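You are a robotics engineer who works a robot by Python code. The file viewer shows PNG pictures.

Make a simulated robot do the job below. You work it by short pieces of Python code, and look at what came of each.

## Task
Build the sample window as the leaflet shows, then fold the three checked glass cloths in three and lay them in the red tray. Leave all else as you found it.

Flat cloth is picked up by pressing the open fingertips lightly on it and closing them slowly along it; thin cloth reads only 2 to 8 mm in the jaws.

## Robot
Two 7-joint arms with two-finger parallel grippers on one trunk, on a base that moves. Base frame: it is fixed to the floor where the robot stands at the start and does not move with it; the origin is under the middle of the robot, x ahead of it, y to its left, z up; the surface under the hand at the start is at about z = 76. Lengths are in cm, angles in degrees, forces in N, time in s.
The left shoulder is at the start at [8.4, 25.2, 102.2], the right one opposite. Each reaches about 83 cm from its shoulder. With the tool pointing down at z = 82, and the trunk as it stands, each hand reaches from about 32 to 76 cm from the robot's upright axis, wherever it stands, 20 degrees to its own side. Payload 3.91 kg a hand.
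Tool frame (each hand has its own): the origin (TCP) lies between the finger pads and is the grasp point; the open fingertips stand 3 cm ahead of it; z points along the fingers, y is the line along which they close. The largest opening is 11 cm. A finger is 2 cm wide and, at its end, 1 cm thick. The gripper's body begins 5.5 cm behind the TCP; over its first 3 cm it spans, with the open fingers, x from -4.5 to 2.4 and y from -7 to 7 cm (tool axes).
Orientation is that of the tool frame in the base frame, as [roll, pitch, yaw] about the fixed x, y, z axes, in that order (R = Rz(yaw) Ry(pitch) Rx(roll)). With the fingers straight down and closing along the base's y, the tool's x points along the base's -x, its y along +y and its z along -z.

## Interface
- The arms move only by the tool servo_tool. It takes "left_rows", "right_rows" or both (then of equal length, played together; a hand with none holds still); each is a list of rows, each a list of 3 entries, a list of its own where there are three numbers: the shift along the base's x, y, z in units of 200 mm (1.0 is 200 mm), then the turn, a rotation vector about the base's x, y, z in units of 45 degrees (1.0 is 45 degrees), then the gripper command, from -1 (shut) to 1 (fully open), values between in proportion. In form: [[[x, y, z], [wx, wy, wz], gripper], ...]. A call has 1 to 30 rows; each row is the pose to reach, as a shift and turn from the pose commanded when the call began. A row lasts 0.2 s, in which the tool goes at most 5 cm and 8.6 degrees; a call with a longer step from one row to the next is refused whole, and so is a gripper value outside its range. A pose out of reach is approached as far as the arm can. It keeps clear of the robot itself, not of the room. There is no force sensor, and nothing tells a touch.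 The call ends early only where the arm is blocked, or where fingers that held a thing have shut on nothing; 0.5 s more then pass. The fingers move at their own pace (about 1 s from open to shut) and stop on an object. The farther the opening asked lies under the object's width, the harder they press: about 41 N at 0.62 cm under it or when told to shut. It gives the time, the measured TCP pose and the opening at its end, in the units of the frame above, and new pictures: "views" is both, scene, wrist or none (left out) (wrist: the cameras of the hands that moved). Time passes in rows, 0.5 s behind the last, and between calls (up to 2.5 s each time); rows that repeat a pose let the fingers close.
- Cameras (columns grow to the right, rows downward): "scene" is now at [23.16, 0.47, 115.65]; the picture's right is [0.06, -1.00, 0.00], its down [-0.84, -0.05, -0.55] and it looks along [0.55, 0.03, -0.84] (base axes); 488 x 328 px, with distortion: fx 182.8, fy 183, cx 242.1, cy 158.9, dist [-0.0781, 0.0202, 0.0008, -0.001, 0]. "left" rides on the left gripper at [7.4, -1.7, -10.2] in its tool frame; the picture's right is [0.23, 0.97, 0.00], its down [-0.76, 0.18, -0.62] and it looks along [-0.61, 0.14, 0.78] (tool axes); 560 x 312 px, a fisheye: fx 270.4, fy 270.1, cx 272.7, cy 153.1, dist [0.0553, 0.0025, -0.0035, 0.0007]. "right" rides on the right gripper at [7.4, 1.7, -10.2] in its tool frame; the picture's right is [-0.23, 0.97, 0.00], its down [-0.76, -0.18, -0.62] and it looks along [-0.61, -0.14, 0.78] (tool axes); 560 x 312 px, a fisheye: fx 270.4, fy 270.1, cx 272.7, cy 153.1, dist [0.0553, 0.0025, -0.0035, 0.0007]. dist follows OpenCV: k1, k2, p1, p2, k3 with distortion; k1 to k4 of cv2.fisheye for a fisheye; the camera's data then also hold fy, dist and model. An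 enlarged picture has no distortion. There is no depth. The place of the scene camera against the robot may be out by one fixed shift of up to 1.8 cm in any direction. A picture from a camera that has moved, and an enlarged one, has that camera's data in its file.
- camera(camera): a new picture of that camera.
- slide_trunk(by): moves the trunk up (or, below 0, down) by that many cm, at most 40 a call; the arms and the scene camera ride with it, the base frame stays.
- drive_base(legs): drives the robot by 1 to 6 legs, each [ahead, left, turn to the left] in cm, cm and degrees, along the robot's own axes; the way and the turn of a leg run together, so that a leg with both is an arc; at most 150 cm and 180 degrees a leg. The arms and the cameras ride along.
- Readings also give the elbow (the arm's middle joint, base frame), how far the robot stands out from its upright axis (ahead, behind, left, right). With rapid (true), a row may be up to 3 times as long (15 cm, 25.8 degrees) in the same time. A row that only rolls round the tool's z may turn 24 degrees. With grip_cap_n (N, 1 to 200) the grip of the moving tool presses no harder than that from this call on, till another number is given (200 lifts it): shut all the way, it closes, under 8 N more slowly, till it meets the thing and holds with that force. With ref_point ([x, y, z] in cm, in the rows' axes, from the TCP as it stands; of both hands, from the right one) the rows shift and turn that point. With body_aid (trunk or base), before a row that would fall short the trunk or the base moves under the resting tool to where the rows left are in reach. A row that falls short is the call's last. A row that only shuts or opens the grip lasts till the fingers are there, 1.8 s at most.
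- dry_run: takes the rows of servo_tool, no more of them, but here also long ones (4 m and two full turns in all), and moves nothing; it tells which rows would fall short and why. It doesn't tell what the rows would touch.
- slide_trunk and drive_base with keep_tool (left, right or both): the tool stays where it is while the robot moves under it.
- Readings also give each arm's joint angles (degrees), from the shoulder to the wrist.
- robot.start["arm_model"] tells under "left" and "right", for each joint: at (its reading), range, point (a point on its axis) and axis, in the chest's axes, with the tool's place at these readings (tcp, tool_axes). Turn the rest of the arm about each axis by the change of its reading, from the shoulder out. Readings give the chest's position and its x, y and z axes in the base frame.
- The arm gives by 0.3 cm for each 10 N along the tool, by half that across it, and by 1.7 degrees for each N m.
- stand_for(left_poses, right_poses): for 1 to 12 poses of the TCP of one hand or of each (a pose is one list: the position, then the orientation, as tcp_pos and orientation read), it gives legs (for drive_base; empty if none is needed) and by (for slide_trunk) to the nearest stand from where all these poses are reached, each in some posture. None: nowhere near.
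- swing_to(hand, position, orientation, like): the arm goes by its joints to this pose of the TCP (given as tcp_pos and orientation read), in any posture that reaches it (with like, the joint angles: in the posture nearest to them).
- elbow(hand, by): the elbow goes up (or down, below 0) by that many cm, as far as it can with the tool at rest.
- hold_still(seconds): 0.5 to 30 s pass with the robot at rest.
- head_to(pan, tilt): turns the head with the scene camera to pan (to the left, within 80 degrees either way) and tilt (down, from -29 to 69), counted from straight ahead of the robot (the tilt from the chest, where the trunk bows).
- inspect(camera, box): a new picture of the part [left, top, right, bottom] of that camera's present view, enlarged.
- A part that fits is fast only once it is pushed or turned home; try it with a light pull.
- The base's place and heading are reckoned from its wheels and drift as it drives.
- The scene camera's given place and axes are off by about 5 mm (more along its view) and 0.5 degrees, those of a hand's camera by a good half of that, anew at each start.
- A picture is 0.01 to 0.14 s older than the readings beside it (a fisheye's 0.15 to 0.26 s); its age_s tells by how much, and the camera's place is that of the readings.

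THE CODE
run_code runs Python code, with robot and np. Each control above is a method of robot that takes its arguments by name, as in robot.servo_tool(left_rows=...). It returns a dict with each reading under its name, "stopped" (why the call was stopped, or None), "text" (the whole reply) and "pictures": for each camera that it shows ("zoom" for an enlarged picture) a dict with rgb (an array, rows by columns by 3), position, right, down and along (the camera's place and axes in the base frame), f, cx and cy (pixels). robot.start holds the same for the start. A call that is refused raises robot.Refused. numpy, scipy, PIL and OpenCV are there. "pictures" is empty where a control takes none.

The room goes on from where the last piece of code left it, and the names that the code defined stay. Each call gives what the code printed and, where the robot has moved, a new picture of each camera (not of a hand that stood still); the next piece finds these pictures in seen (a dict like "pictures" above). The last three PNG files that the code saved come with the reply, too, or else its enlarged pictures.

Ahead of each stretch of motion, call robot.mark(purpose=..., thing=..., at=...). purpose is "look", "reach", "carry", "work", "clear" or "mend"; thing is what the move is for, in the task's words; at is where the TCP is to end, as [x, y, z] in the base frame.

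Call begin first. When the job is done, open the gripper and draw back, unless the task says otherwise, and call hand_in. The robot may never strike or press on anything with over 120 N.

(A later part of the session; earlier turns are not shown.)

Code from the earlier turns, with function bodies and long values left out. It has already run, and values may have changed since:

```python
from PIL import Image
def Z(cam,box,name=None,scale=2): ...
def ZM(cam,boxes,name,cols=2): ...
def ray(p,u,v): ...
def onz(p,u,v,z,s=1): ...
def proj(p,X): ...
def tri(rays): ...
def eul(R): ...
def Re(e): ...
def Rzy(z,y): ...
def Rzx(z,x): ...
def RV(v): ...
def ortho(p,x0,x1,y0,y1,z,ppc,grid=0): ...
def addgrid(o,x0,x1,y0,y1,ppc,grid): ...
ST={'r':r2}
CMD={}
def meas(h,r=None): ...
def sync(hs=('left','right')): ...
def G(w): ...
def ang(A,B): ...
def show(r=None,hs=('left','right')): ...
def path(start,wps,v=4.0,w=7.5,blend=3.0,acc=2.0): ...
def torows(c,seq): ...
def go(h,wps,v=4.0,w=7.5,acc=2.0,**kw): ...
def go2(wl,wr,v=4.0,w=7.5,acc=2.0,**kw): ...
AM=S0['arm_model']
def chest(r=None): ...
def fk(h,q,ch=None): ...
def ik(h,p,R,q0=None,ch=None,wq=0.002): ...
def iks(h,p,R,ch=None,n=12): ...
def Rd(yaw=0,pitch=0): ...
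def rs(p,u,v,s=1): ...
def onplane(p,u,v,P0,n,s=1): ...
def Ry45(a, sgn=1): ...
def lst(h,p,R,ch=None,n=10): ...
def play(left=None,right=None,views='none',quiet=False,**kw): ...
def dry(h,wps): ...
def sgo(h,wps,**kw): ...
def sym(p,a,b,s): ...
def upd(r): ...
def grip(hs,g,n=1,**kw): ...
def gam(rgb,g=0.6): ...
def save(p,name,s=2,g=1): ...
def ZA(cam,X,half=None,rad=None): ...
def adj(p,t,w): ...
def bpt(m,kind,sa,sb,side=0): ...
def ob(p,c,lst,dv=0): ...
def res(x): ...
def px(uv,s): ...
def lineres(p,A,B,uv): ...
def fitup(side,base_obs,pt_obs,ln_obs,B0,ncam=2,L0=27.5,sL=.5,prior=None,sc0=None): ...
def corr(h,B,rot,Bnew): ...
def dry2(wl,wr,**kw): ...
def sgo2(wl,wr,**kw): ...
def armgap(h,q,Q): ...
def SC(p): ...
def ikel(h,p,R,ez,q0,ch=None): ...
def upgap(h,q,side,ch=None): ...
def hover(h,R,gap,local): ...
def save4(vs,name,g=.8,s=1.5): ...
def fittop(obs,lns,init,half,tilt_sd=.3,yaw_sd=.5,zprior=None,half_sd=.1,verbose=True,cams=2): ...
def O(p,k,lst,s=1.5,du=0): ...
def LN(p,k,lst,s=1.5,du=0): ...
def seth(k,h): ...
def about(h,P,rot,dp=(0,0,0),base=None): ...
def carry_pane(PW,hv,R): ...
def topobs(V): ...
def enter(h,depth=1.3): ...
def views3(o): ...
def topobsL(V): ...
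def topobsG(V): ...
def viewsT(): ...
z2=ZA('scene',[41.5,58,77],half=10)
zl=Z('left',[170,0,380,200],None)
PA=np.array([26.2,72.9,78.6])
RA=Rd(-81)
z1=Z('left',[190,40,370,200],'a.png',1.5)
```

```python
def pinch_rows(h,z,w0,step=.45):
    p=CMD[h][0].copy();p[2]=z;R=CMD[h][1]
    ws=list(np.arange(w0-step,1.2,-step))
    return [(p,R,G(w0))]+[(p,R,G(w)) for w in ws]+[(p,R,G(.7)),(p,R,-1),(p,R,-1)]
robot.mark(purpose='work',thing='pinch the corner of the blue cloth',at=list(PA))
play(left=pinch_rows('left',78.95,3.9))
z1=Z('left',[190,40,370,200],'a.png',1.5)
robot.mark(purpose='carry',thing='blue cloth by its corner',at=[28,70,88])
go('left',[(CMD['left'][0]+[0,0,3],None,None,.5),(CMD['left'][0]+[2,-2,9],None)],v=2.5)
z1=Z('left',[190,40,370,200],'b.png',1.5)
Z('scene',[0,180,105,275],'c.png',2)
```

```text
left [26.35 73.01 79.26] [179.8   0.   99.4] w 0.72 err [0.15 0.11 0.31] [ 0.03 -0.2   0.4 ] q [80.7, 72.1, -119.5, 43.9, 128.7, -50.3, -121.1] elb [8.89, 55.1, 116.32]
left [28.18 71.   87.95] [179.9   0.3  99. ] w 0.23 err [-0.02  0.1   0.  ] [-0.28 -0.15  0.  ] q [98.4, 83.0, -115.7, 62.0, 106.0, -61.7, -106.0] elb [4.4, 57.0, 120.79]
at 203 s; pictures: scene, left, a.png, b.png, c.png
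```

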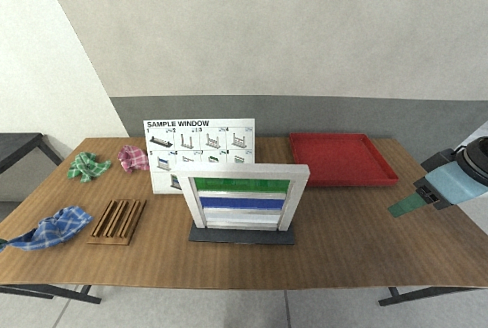

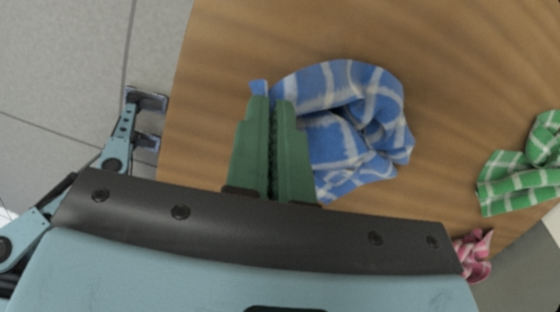

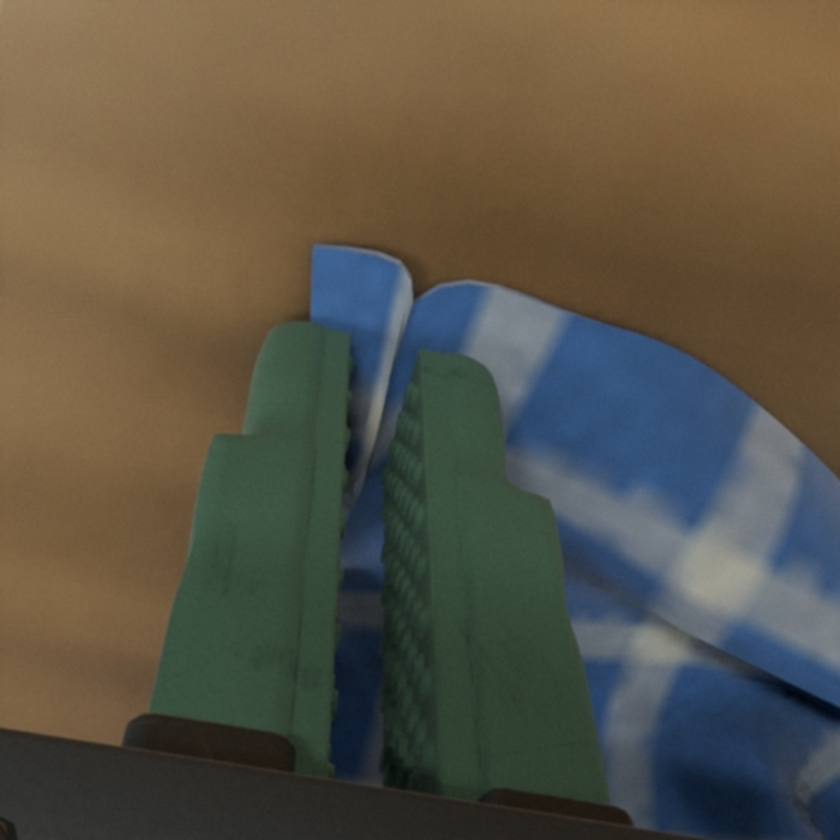

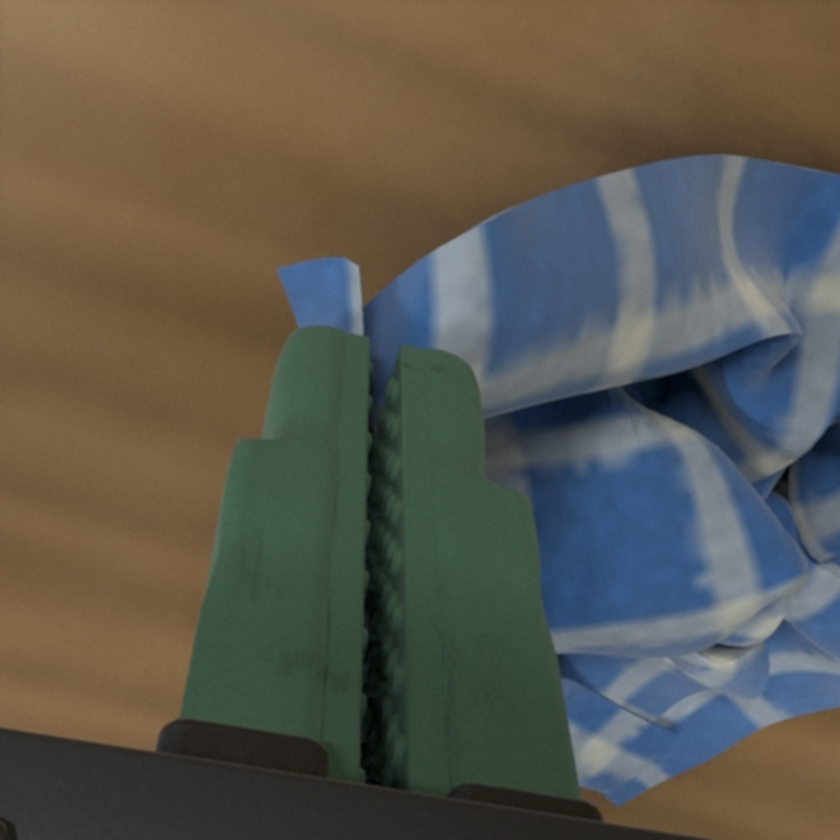

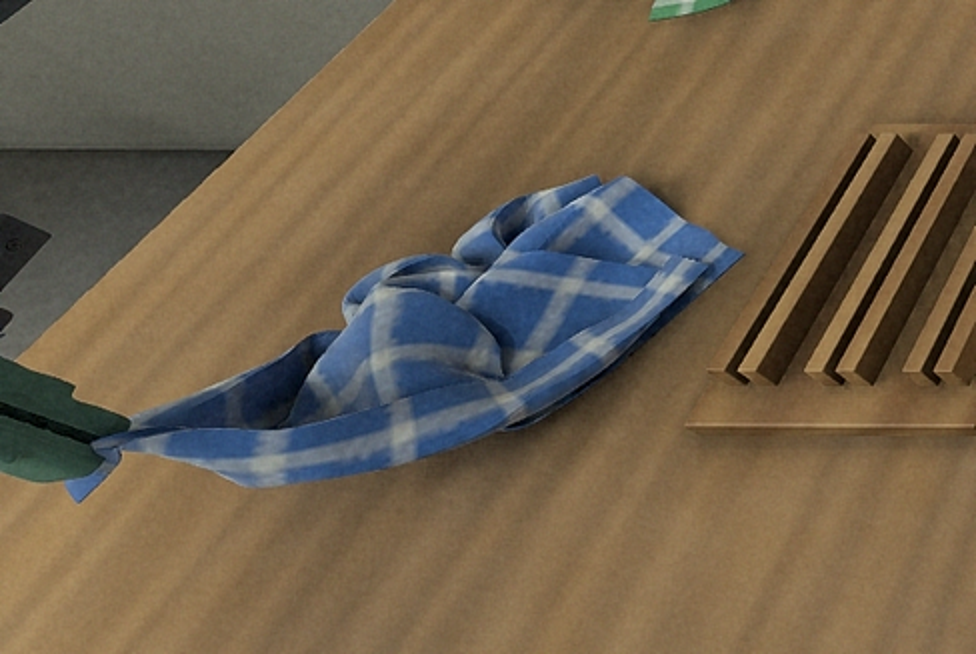

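```python
show()
p=robot.camera(camera='scene')['pictures']['scene']; save(p,'s.png',2)
pl=robot.camera(camera='left')['pictures']['left']; save(pl,'l.png',2)
print(CMD)
import inspect as _i
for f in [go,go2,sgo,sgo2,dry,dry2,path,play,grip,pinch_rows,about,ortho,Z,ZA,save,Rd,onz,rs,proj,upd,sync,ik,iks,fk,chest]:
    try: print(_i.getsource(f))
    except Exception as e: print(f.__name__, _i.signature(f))
```

```text
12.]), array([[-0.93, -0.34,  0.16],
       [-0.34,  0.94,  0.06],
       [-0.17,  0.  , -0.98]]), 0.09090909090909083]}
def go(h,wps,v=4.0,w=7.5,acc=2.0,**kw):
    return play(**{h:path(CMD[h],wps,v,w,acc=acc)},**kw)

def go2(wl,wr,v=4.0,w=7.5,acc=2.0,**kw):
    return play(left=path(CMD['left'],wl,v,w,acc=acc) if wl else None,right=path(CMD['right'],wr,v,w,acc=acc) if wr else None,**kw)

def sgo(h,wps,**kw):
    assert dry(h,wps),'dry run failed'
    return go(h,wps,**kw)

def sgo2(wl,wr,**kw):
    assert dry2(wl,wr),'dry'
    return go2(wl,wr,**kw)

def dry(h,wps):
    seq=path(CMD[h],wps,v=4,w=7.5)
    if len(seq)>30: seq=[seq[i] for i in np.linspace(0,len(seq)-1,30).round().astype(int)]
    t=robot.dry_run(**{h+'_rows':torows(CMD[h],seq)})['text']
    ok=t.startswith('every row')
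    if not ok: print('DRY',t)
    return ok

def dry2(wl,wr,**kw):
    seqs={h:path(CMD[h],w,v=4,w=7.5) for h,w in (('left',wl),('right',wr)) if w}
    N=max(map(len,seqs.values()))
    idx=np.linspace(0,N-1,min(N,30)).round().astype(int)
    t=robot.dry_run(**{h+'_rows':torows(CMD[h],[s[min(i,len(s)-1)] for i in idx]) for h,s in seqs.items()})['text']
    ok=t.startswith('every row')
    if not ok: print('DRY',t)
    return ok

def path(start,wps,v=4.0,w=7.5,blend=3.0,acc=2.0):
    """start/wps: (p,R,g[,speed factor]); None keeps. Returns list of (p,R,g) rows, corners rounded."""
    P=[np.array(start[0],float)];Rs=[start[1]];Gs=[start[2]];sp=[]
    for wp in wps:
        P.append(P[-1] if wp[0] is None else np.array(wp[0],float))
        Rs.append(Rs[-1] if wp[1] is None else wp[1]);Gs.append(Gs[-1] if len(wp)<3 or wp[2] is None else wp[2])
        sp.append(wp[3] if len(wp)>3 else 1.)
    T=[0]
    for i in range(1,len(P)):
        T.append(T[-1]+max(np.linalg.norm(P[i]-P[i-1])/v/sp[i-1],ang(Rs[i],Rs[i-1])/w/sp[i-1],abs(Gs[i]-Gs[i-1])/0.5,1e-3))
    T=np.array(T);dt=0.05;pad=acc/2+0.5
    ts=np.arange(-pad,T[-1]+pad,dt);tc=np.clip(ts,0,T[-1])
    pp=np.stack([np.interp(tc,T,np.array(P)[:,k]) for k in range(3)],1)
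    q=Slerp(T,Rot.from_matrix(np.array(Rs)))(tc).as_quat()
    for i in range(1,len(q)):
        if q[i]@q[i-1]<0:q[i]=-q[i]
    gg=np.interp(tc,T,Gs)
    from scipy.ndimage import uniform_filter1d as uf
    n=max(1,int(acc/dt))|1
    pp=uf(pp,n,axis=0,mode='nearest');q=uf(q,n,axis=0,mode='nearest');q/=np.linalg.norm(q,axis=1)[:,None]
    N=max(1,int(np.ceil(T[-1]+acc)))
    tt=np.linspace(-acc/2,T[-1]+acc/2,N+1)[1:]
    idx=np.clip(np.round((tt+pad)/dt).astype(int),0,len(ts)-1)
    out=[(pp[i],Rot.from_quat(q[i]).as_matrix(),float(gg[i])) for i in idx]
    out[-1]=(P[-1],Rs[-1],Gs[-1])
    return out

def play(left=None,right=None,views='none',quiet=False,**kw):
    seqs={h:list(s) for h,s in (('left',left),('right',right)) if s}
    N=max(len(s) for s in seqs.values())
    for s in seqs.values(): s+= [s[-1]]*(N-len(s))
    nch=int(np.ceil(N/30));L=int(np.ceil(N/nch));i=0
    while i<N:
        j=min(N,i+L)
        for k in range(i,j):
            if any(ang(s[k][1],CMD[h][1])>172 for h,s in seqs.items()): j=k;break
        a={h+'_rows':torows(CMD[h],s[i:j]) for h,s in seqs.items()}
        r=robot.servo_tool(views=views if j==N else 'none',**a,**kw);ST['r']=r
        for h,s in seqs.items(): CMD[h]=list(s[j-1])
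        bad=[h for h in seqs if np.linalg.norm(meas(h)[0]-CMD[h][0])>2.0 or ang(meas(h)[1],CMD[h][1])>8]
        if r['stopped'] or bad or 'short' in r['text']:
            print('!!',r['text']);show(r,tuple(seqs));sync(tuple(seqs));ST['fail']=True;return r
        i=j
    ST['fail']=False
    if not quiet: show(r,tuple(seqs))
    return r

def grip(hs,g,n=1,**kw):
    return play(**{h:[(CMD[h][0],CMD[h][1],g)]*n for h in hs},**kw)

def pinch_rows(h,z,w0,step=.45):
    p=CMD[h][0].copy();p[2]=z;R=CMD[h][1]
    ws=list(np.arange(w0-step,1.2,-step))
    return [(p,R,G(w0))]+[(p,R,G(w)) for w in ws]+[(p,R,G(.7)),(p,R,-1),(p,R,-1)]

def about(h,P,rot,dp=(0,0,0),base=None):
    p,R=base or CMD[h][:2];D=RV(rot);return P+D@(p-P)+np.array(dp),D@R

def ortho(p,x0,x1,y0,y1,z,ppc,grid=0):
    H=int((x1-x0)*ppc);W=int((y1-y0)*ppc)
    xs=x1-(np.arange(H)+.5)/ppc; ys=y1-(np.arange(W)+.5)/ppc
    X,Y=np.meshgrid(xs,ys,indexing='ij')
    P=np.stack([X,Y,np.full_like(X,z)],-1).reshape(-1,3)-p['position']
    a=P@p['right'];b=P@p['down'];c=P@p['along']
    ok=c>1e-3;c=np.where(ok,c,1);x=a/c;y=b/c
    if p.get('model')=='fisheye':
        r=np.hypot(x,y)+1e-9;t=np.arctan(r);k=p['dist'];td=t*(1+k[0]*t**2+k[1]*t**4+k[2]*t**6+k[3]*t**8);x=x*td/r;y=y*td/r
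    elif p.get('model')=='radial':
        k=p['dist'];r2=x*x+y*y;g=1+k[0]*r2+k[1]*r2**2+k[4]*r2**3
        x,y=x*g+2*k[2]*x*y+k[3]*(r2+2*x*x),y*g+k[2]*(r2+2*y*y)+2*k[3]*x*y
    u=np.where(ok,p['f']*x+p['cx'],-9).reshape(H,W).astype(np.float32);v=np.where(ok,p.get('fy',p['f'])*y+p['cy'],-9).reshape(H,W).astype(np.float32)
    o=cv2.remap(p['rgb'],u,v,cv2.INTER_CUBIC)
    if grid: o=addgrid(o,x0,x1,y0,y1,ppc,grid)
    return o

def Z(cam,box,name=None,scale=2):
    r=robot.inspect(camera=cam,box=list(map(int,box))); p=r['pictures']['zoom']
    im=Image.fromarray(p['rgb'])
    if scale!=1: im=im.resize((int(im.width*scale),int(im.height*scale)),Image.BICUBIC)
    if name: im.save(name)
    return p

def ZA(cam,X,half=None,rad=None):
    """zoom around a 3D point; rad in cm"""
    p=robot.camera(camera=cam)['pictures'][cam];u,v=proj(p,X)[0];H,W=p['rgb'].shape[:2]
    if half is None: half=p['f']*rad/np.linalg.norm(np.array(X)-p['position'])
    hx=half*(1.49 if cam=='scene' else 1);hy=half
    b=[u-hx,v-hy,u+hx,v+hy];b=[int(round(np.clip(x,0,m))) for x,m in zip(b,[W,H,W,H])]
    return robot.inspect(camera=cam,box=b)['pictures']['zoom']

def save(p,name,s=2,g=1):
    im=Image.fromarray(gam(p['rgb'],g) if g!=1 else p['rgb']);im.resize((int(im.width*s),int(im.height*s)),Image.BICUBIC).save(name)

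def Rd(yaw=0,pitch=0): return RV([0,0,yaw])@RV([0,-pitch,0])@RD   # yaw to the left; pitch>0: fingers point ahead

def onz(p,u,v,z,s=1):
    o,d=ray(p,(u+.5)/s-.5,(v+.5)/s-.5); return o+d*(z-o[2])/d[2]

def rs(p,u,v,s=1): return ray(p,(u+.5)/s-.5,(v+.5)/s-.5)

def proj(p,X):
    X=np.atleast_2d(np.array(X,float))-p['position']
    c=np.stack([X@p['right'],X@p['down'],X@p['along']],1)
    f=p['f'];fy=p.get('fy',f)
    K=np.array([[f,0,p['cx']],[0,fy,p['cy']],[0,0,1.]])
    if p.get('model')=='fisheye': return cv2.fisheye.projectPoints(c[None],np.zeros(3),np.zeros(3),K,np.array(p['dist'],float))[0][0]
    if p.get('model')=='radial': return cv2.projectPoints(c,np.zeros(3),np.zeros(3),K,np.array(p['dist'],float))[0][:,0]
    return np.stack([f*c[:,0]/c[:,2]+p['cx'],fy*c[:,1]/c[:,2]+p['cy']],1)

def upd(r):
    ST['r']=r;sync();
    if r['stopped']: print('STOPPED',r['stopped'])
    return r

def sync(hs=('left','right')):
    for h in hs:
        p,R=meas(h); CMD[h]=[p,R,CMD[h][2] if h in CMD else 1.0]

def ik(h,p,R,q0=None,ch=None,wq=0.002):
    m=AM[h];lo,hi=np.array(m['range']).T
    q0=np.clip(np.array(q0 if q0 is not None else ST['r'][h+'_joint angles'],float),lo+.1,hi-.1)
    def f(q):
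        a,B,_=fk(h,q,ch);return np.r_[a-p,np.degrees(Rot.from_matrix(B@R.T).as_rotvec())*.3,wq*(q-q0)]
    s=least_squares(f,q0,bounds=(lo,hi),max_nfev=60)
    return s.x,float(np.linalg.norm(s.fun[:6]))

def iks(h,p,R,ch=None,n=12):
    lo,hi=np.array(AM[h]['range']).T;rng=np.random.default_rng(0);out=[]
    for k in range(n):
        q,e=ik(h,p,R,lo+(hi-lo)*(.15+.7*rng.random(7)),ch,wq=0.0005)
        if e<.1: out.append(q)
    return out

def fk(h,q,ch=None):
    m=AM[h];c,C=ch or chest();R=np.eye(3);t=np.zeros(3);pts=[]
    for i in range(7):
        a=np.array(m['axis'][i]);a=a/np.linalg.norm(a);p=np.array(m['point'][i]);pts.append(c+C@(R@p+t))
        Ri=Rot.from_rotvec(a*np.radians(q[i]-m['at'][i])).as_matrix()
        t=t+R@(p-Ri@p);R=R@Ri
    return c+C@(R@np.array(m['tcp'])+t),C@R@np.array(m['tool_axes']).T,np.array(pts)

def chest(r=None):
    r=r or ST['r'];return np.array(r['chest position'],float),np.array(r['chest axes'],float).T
at 203 s; pictures: s.png, l.png
```

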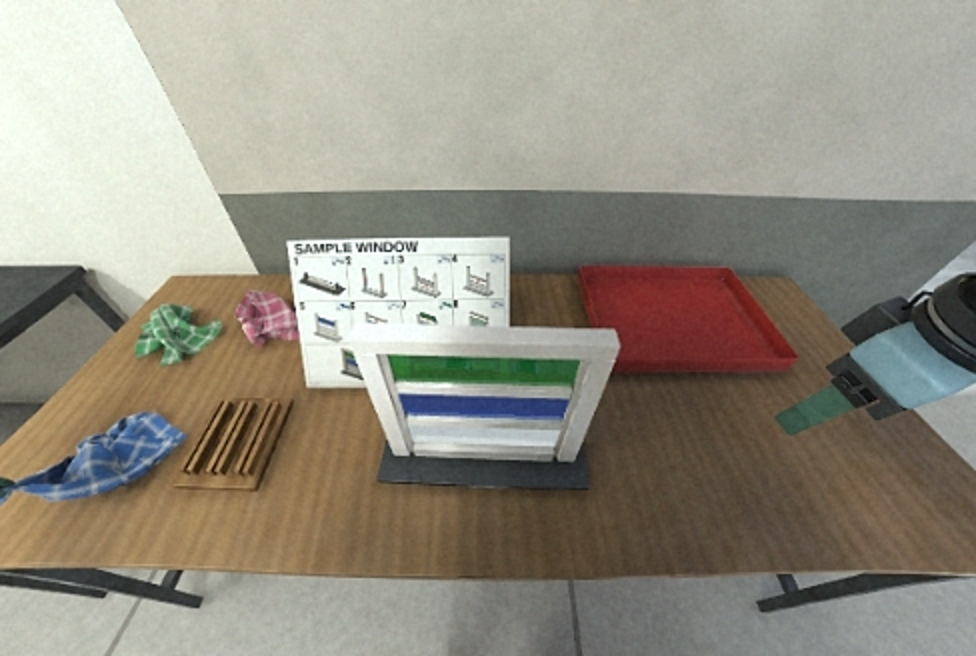

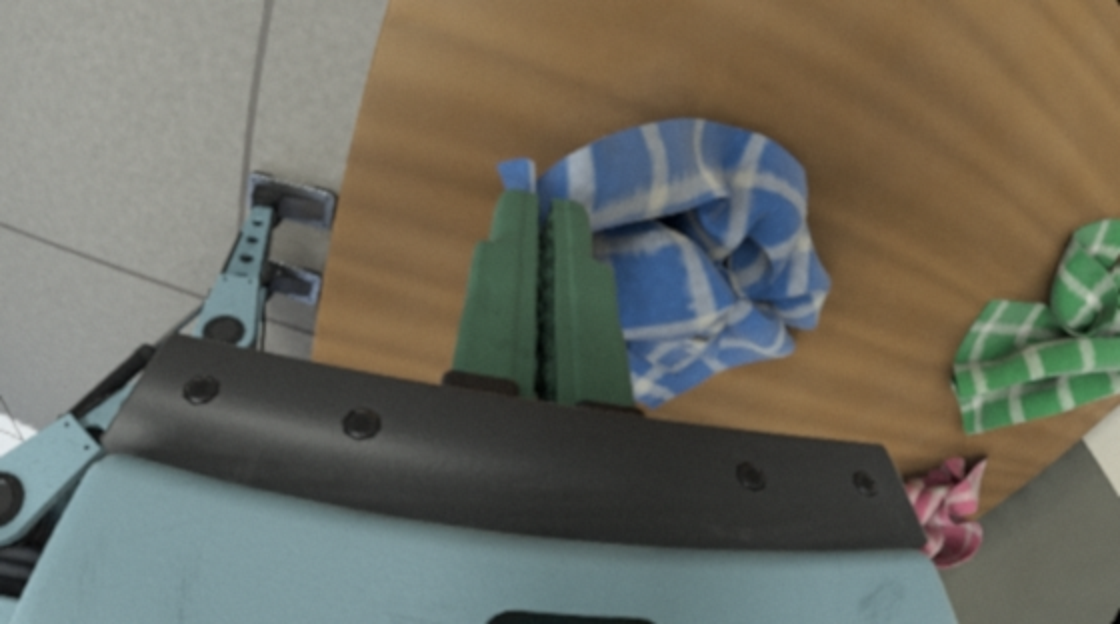

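```python
print({k:v for k,v in ST['r'].items() if k not in('pictures','text')})
for h in ('left','right'): print(h,np.round(AM[h]['range']).tolist())
c,C=chest();bx,by=-5.24,-0.8
def Rl(h,lean=0,yaw=None,pitch=0):
    # fingers down, closing along x, leaning inward by lean (deg), fingers ahead by pitch
    s=1 if h=='left' else -1
    return RV([0,-pitch,0])@RV([-s*lean,0,0])@Rd(-90*s if yaw is None else yaw)
print(Rl('left',40)[:,2])
q=ST['r']['left_joint angles']
for rel in [(32,45,121),(32,30,121),(43,10,122),(43,13,110),(30,13,105),(60,13,82),(45,13,81)]:
  for lean in (0,30,60):
    qq,e=ik('left',np.array(rel)+[bx,by,0],Rl('left',lean),q)
    print(rel,lean,np.round(qq),round(e,2),np.round(fk('left',qq)[2][3]-[bx,by,0]))
```

```text
{'stopped': None, 'clock': 203.4, 'left_tcp_pos': [28.18, 71.0, 87.95], 'left_orientation': [179.9, 0.3, 99.0], 'left_width': 0.23, 'left_joint angles': [98.4, 83.0, -115.7, 62.0, 106.0, -61.7, -106.0], 'left_elbow': [4.4, 57.0, 120.79], 'right_tcp_pos': [27.97, -33.99, 112.05], 'right_orientation': [179.9, 10.2, -159.8], 'right_width': 6.0, 'right_joint angles': [63.7, 72.3, -26.2, 136.2, 92.8, -106.7, 36.8], 'right_elbow': [8.2, -57.4, 117.4], "left joints allow a turn about the tool's z of": [60.0, -280.0], 'trunk travel left (down, up)': [-48.1, 3.3], 'robot x, y, heading': [-5.26, -0.81, 0.1], 'stands out': [40.0, 28.0, 81.0, 64.0], 'chest position': [-4.08, -0.93, 123.33], 'chest axes': [[0.9667, -0.0004, -0.2559], [0.0005, 1.0, 0.0], [0.2559, -0.0001, 0.9667]], 'head pan, tilt': [0.0, 44.9]}
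left [[-66.0, 170.0], [-23.0, 147.0], [-147.0, 147.0], [2.0, 144.0], [-164.0, 164.0], [-115.0, 115.0], [-172.0, 172.0]]
right [[-66.0, 170.0], [-23.0, 147.0], [-147.0, 147.0], [2.0, 144.0], [-164.0, 164.0], [-115.0, 115.0], [-172.0, 172.0]]
[ 0.   -0.64 -0.77]
(32, 45, 121) 0 [ 149.   85. -104.  116.  107. -115.  -56.] 0.0 [  8.  58. 126.]
(32, 45, 121) 30 [ 126.   92.  -85.  105.  127. -105.  -65.] 0.0 [  5.  58. 124.]
(32, 45, 121) 60 [120.  97. -90.  97. 151. -97. -77.] 0.0 [  2.  58. 123.]
(32, 30, 121) 0 [ 144.   68. -100.  127.  118. -102.  -29.] 0.0 [ 15.  55. 132.]
(32, 30, 121) 30 [132.  82. -91. 124. 129. -88. -42.] 0.0 [ 10.  58. 126.]
(32, 30, 121) 60 [121.  93. -92. 121. 150. -73. -63.] 0.0 [  5.  58. 123.]
(43, 10, 122) 0 [ 143.   26. -108.   98.  124.  -86.  -24.] 0.0 [ 28.  37. 141.]
(43, 10, 122) 30 [ 136.   42. -102.  106.  129.  -66.  -31.] 0.0 [ 26.  45. 136.]
(43, 10, 122) 60 [122.  55. -97. 112. 143. -46. -49.] 0.0 [ 24.  51. 129.]
(43, 13, 110) 0 [ 130.   33. -110.  109.  108.  -78.  -19.] 0.0 [ 30.  41. 134.]
(43, 13, 110) 30 [ 123.   49. -106.  114.  116.  -57.  -33.] 0.0 [ 26.  48. 129.]
(43, 13, 110) 60 [ 108.   59. -100.  113.  140.  -41.  -64.] 0.0 [ 23.  52. 123.]
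(30, 13, 105) 0 [ 124.   37. -107.  136.   97.  -76.    6.] 0.0 [ 30.  43. 131.]
(30, 13, 105) 30 [ 113.   59. -102.  141.   94.  -54.  -11.] 0.0 [ 22.  52. 125.]
(30, 13, 105) 60 [ 106.   72. -110.  138.  123.  -27.  -55.] 0.0 [ 16.  56. 122.]
(60, 13, 82) 0 [  92.    6. -115.   41.  102.  -63.  -56.] 0.0 [ 35.  26. 114.]
(60, 13, 82) 30 [  86.   17. -102.   42.  123.  -55.  -81.] 0.0 [ 34.  32. 112.]
(60, 13, 82) 60 [  75.    9.  -79.   11.  141.  -74. -114.] 0.55 [ 32.  27. 107.]
(45, 13, 81) 0 [  90.   27. -110.   91.   75.  -64.  -20.] 0.0 [ 33.  38. 114.]
(45, 13, 81) 30 [  89.   38. -112.   91.  100.  -35.  -48.] 0.0 [ 30.  44. 114.]
(45, 13, 81) 60 [  68.   43.  -91.   79.  144.  -40. -102.] 0.0 [ 24.  45. 107.]
at 203 s; pictures: none, as the robot has not moved
```

```python
robot.mark(purpose='carry',thing='blue glass cloth',at=[28,42,122])
sgo('left',[((29,66,104),Rl('left',10),None),((29,57,119),Rl('left',25),None),((28,42,122),Rl('left',35),None)],v=3.5)
```

```text
left [ 28.03  41.98 121.94] [-179.7   34.9   90.3] w 0.23 err [ 0.03 -0.02 -0.06] [0.1  0.25 0.13] q [117.7, 89.9, -76.8, 104.2, 131.1, -102.0, -62.6] elb [0.6, 57.5, 124.21]
at 207 s; pictures: scene, left
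```

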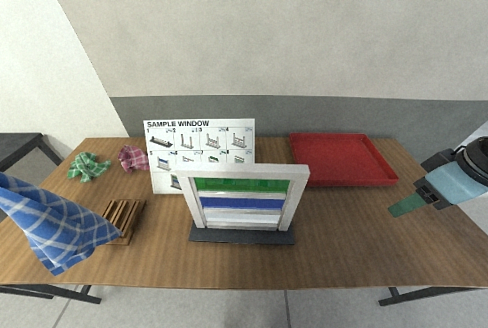

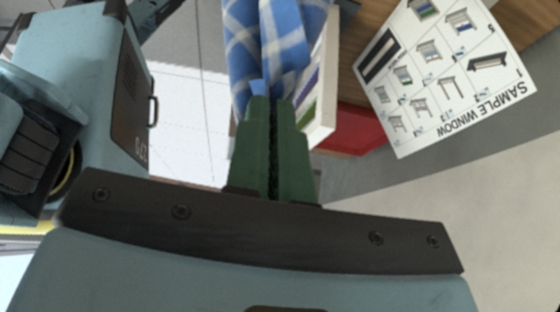

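```python
robot.mark(purpose='look',thing='way to the free part of the table',at=[28,42,122])
r=upd(robot.head_to(pan=-55,tilt=45)); save(r['pictures']['scene'],'s.png',2)
```

```text
at 210 s; pictures: scene, s.png
```

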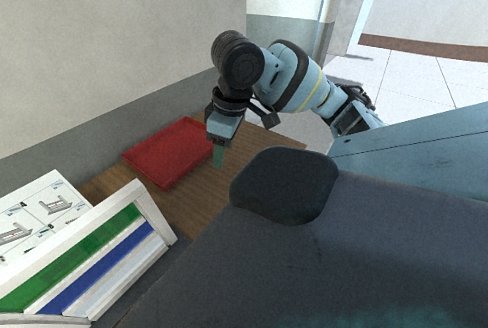

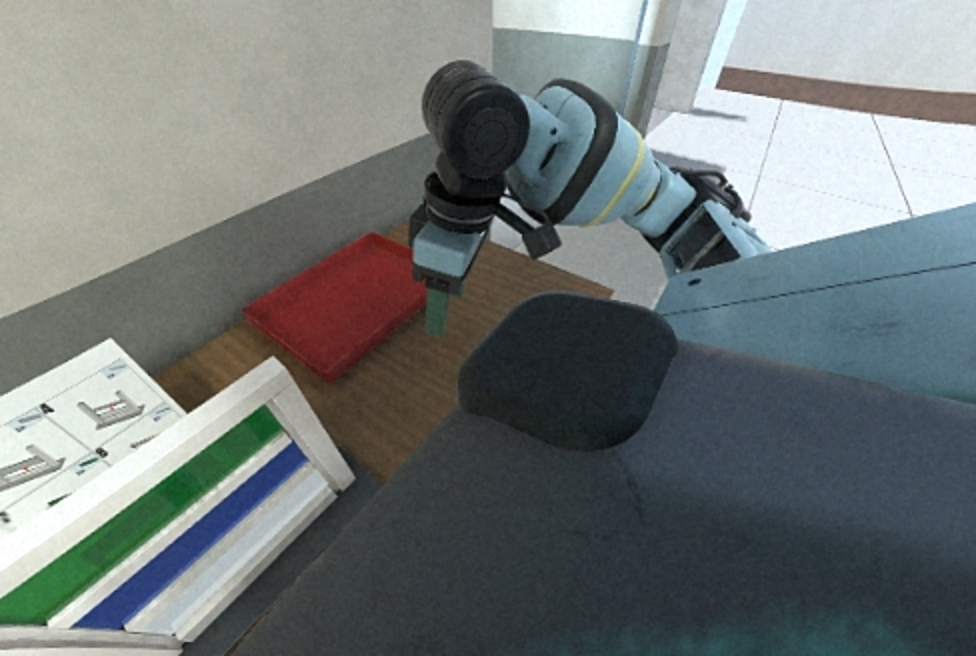

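```python
robot.mark(purpose='carry',thing='blue glass cloth',at=[21,-12,122])
upd(robot.head_to(pan=0,tilt=50))
r=upd(robot.drive_base(legs=[[-7,-12,0],[0,-42,0]])); print(r['robot x, y, heading']); show()
```

```text
[-12.08, -55.25, -0.1]
left [ 21.23 -12.19 121.99] [-179.7   34.8   90. ] w 0.23 err [0. 0. 0.] [0. 0. 0.] q [117.7, 89.9, -76.9, 104.1, 131.1, -102.1, -62.7] elb [-6.11, 3.49, 124.19]
right [ 20.8  -88.15 112.01] [ 179.9   10.2 -160.1] w 6.0 err [0. 0. 0.] [0. 0. 0.] q [63.7, 72.3, -26.2, 136.2, 92.8, -106.7, 36.7] elb [0.89, -111.5, 117.4]
at 217 s; pictures: scene, right, left
```

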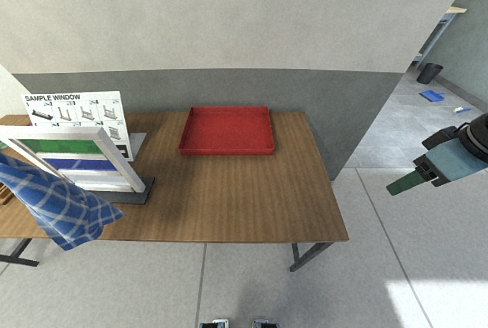

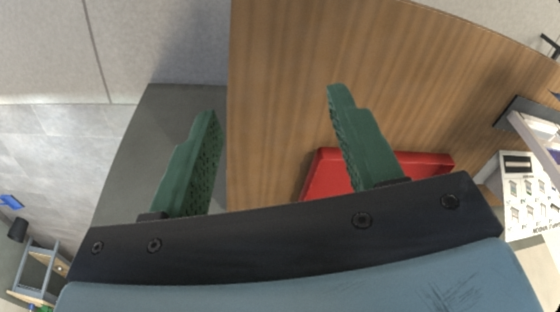

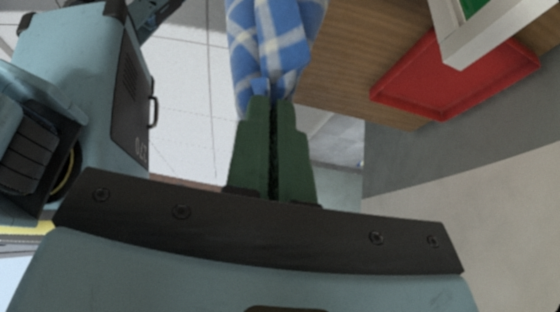

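```python
zA=Z('scene',[0,120,180,270],'a.png',2); pA=np.array(meas('left')[0])
wl=[((22,-30,123),None,None),((29,-44,123),None,None)]
wr=[((28,-80,103),Rl('right',60),G(7))]
print(dry2(wl,wr))
q=ST['r']['right_joint angles']
for s in path(CMD['right'],wr)[::3]:
    q,e=ik('right',s[0],s[1],q);print(np.round(q),round(e,2))
```

```text
True
[  63.   73.  -26.  136.   93. -105.   35.] 0.0
[ 52.  80. -23. 135.  94. -83.  15.] 0.0
[ 41.  81. -22. 130. 101. -66. -11.] 0.0
[ 35.  72. -20. 121. 110. -65. -40.] 0.0
[ 36.  60. -21. 110. 116. -73. -62.] 0.0
at 221 s; pictures: scene, a.png
```

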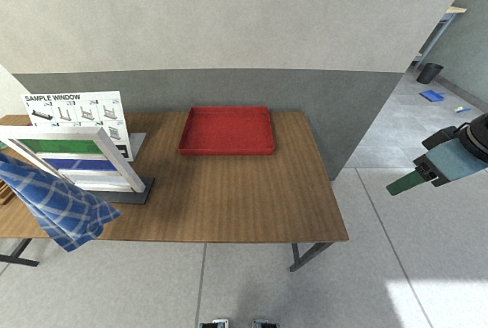

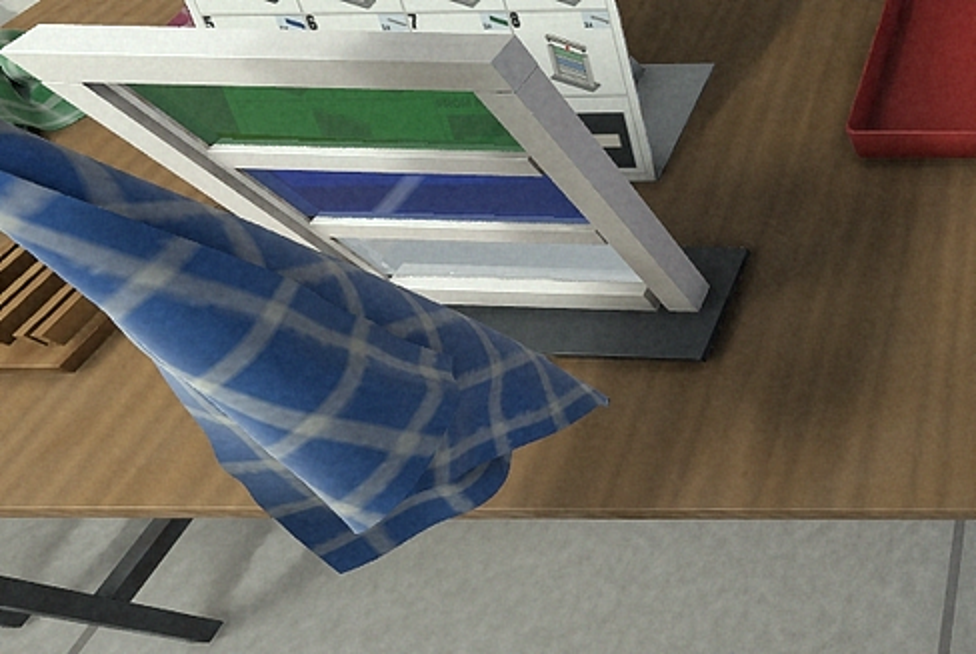

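```python
robot.mark(purpose='reach',thing='second corner of the blue glass cloth',at=[28,-80,103])
go2(wl,wr,v=3.5)
zB=Z('scene',[150,100,330,250],'a.png',2)
pr=robot.camera(camera='right')['pictures']['right']; save(pr,'b.png',2)
```

```text
left [ 29.01 -43.93 122.98] [-179.9   34.7   89.9] w 0.23 err [ 0.01  0.07 -0.02] [ 0.1  -0.16  0.01] q [119.3, 47.6, -79.9, 110.8, 120.7, -73.6, -23.5] elb [14.8, -7.29, 129.5]
right [ 27.95 -79.95 103.05] [180.   60.1 -89.9] w 6.92 err [-0.05  0.05  0.05] [0.1 0.  0.1] q [38.6, 61.0, -24.3, 109.3, 118.9, -71.4, -65.5] elb [-0.0, -108.7, 108.2]
at 226 s; pictures: scene, right, left, a.png, b.png
```

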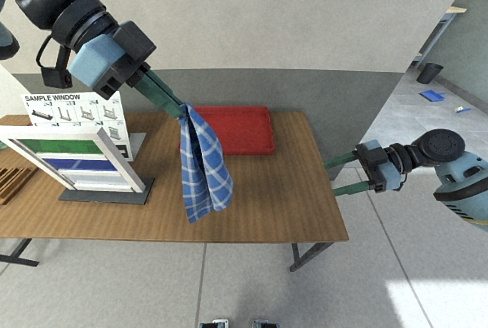

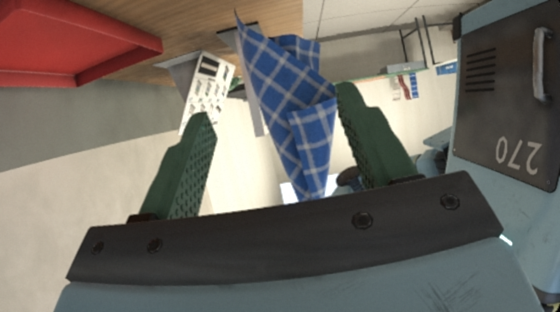

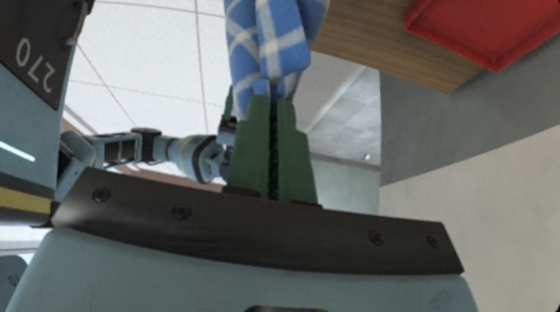

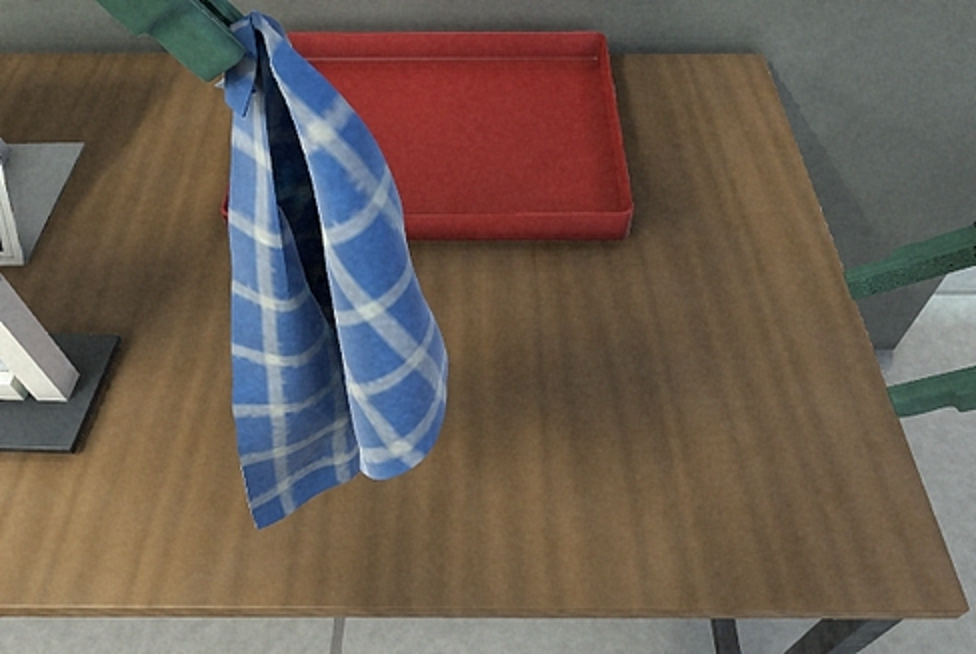

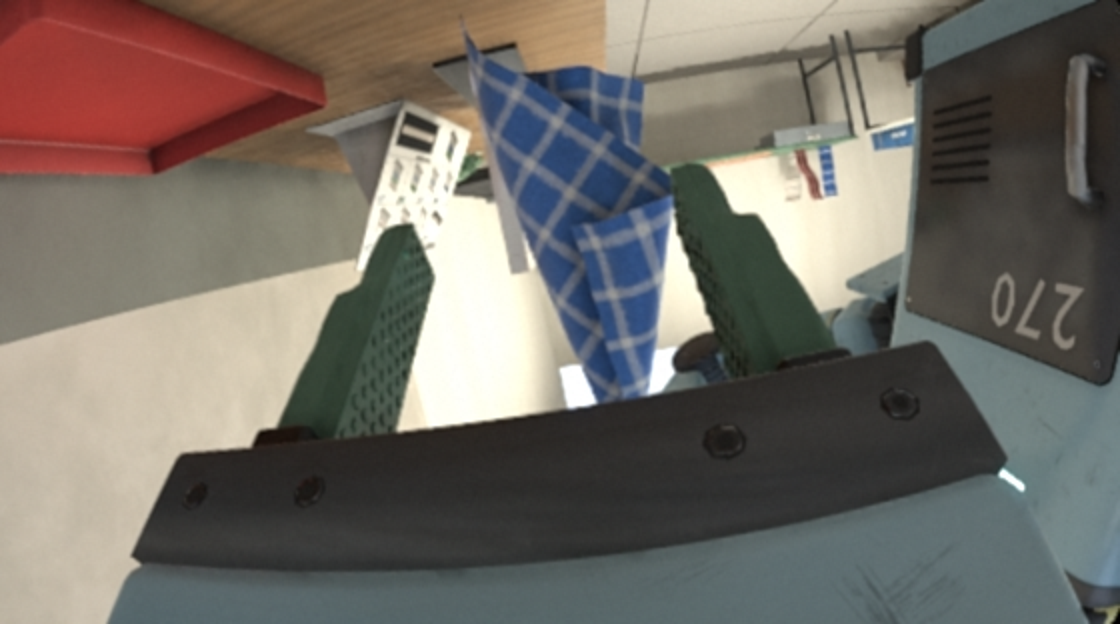

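```python
zR=robot.inspect(camera='right',box=[200,0,380,210])['pictures']['zoom']
print(zR['rgb'].shape)
im=Image.fromarray(zR['rgb']);im.resize((im.width*3,im.height*3),Image.BICUBIC).save('b.png')
zB=Z('scene',[165,95,255,230],'a.png',3);print(zB['rgb'].shape)
```

```text
(560, 560, 3)
(327, 488, 3)
at 230 s; pictures: b.png, a.png
```

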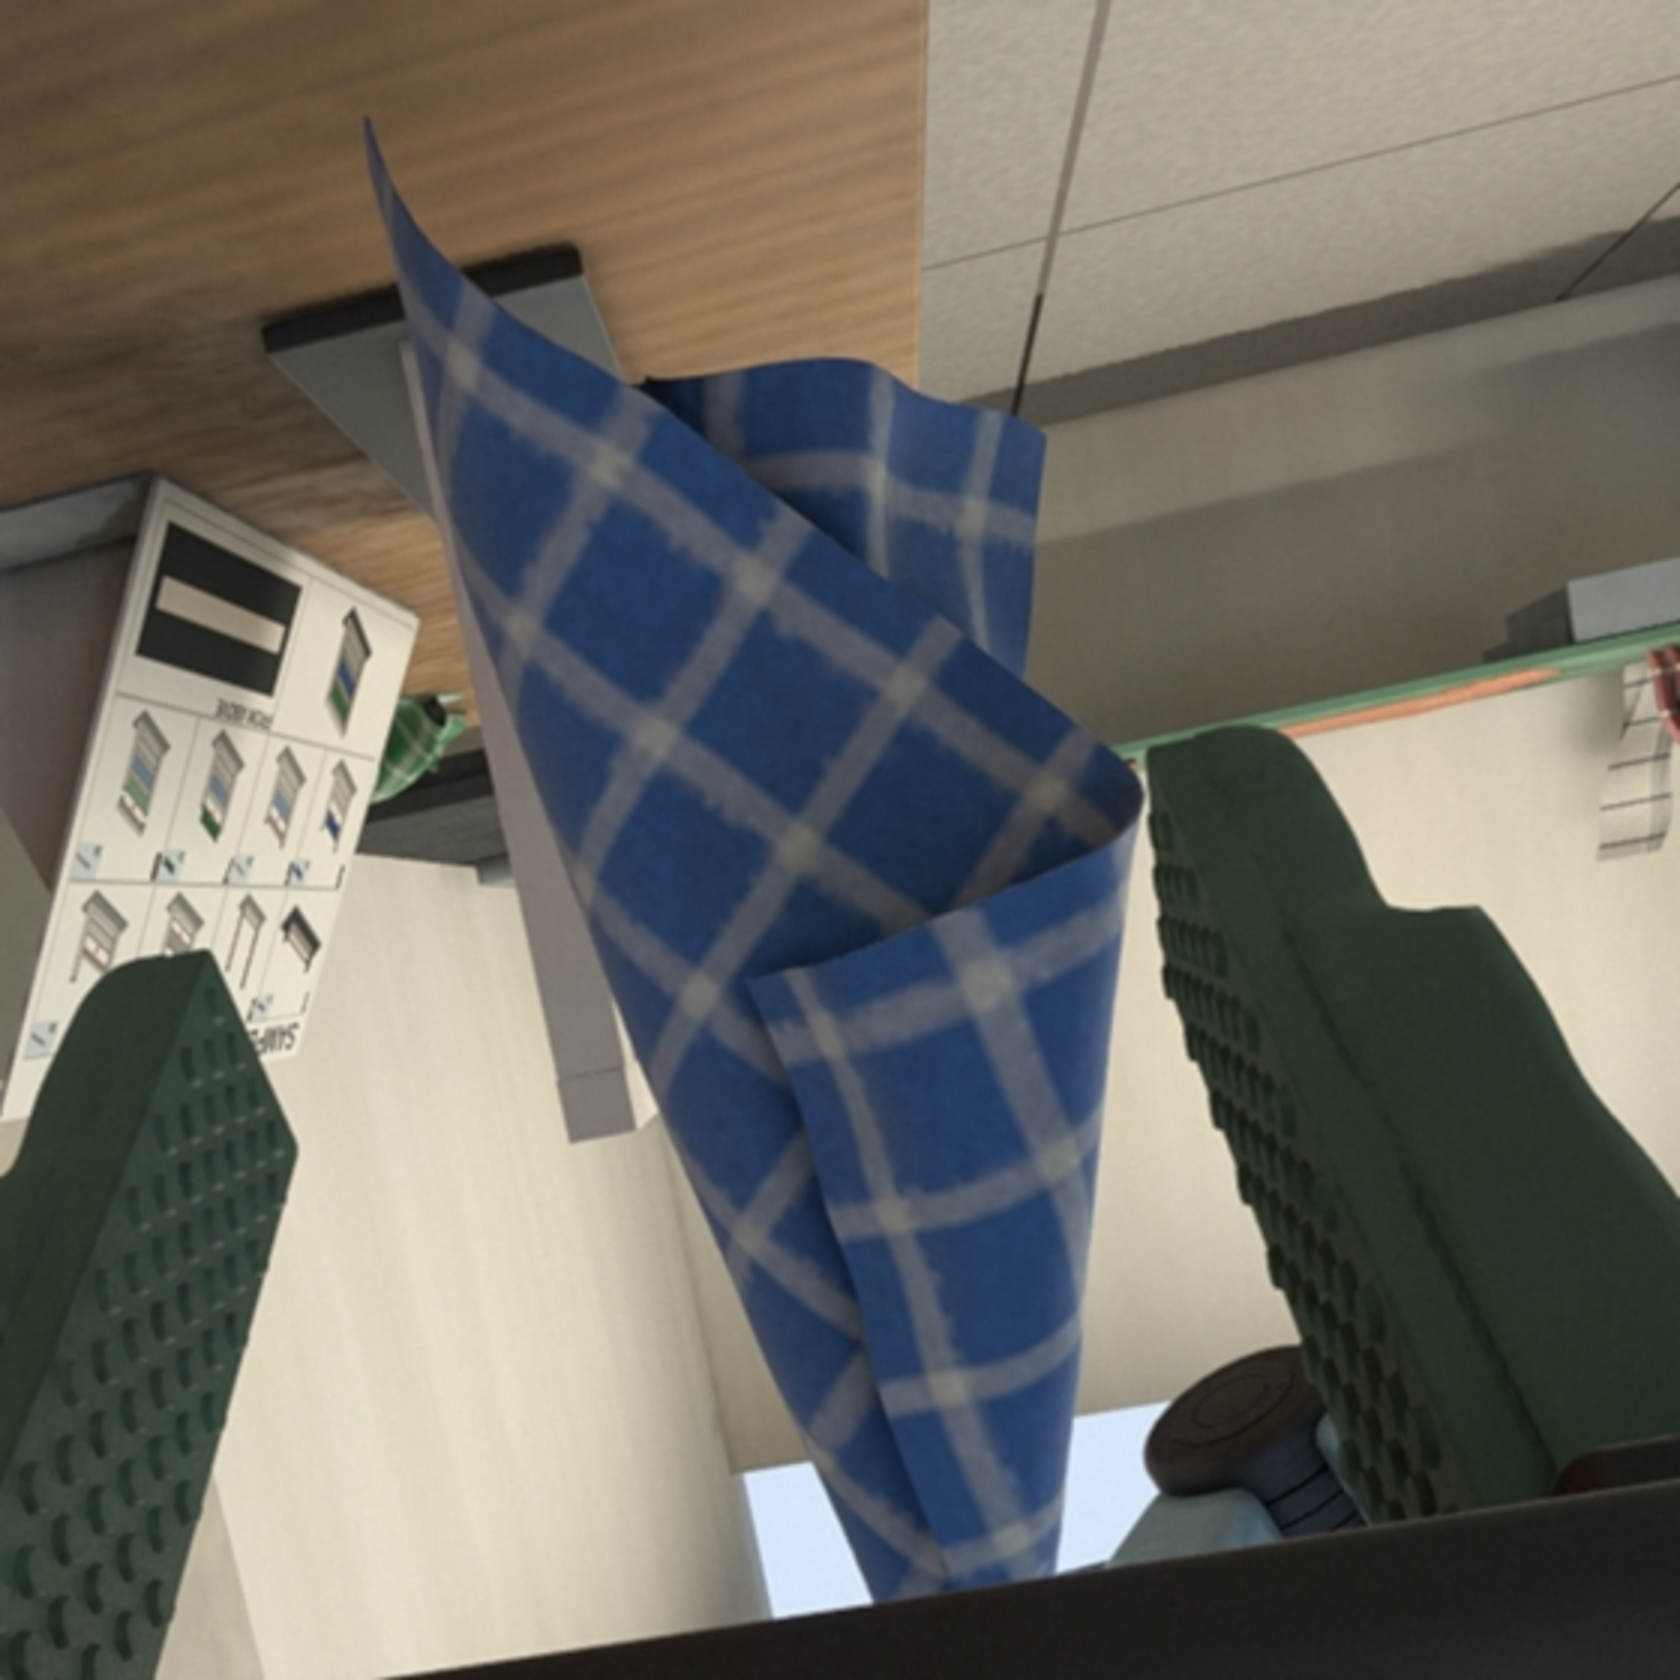

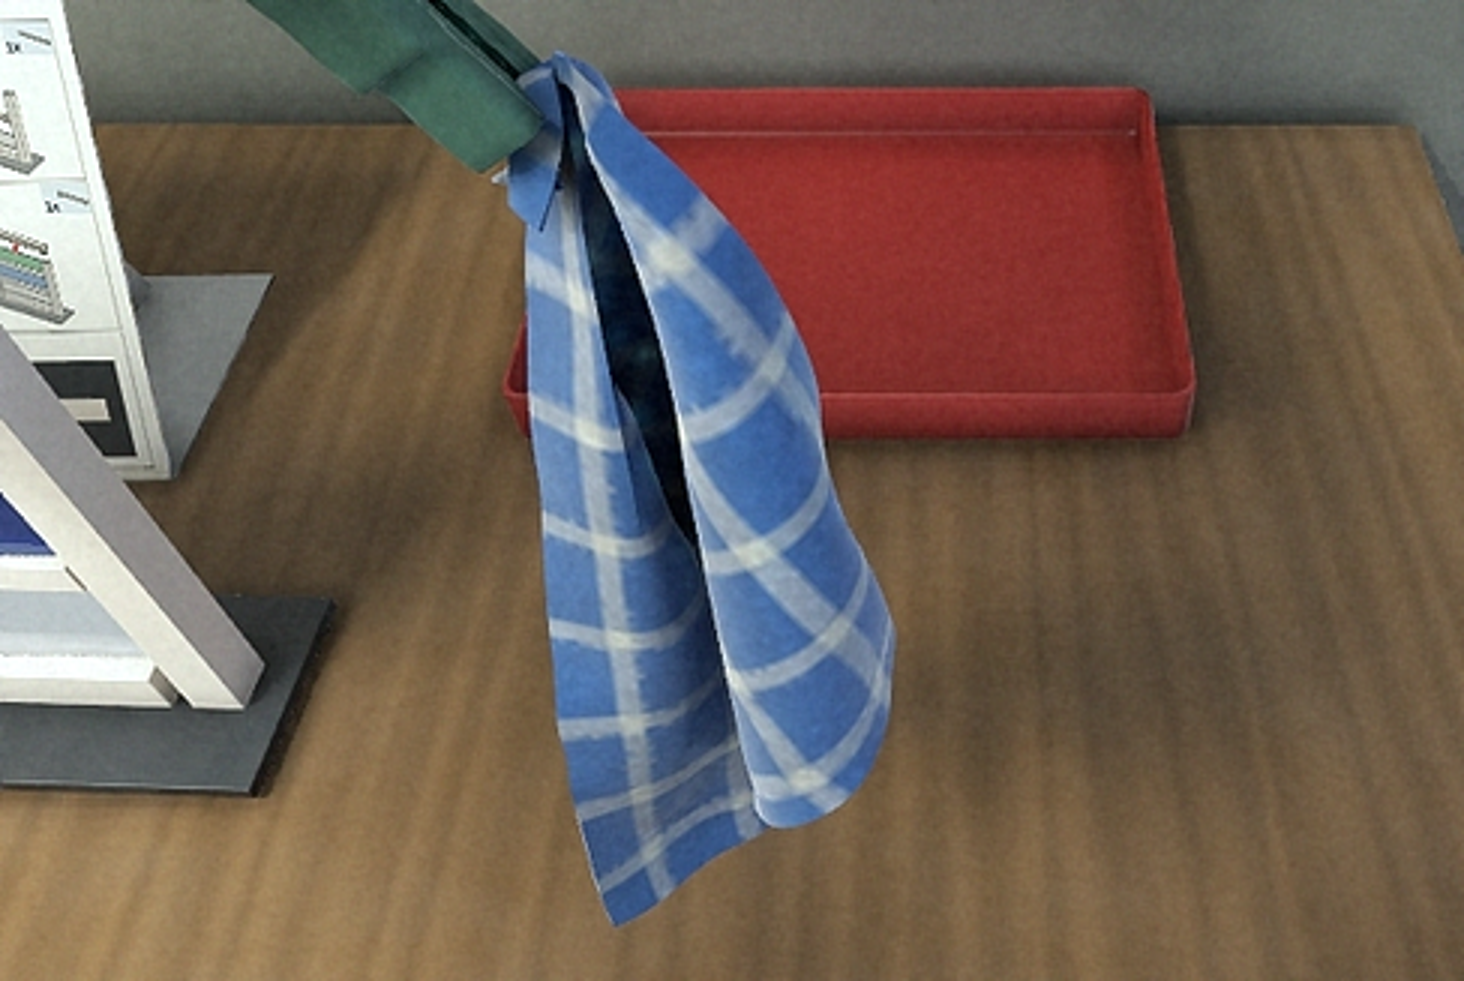

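```python
S=SC(zB)
def T2(a,b,pa=None,pb=None,sa=3,sb=3):
    r=tri([rs(pa,*a,sa),rs(pb,*b,sb)]);return r
for n,a,b in [('D',(1045,435),(615,925)),('fold',(1140,800),(765,822)),('c1',(985,975),(805,780)),('c2',(825,1035),(885,680)),('B',(750,982),(895,625)),('c3',(1060,1160),(835,635)),('c4',(895,1220),(872,572))]:
    print(n,T2(a,b,zR,S))
# epipolar line of B in the scene zoom
o,d=rs(zR,750,982,3)
for t in range(24,44,2):
    X=o+d*t;print(np.round(X,1),np.round(proj(S,X)[0]*3))
o,d=rs(zR,367,117,3);print([np.round(o+d*t,1) for t in (30,35,40,45)])
```

```text
D (array([ 21.08, -42.77,  90.56]), [0.15, 0.15])
fold (array([ 20.99, -49.51,  99.84]), [0.02, 0.02])
c1 (array([ 23.33, -50.83, 102.02]), [1.75, 1.75])
c2 (array([ 26.79, -53.4 , 102.39]), [1.79, 1.79])
B (array([ 28.73, -53.59, 101.39]), [1.05, 1.05])
c3 (array([ 23.9 , -52.13, 106.73]), [0.22, 0.22])
c4 (array([ 26.93, -53.18, 106.81]), [0.88, 0.88])
[ 28.3 -68.6 101.9] [1330.  593.]
[ 28.5 -66.6 101.9] [1271.  589.]
[ 28.7 -64.6 101.9] [1213.  585.]
[ 28.8 -62.6 101.9] [1155.  581.]
[ 29.  -60.6 101.9] [1098.  578.]
[ 29.2 -58.6 101.9] [1040.  574.]
[ 29.3 -56.6 101.9] [983. 570.]
[ 29.5 -54.6 102. ] [926. 566.]
[ 29.7 -52.7 102. ] [870. 562.]
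[ 29.9 -50.7 102. ] [813. 558.]
[array([ 31.4, -65.6,  89.7]), array([ 32.2, -61.1,  87.7]), array([ 33.1, -56.6,  85.7]), array([ 34. , -52.1,  83.6])]
at 230 s; pictures: none, as the robot has not moved
```

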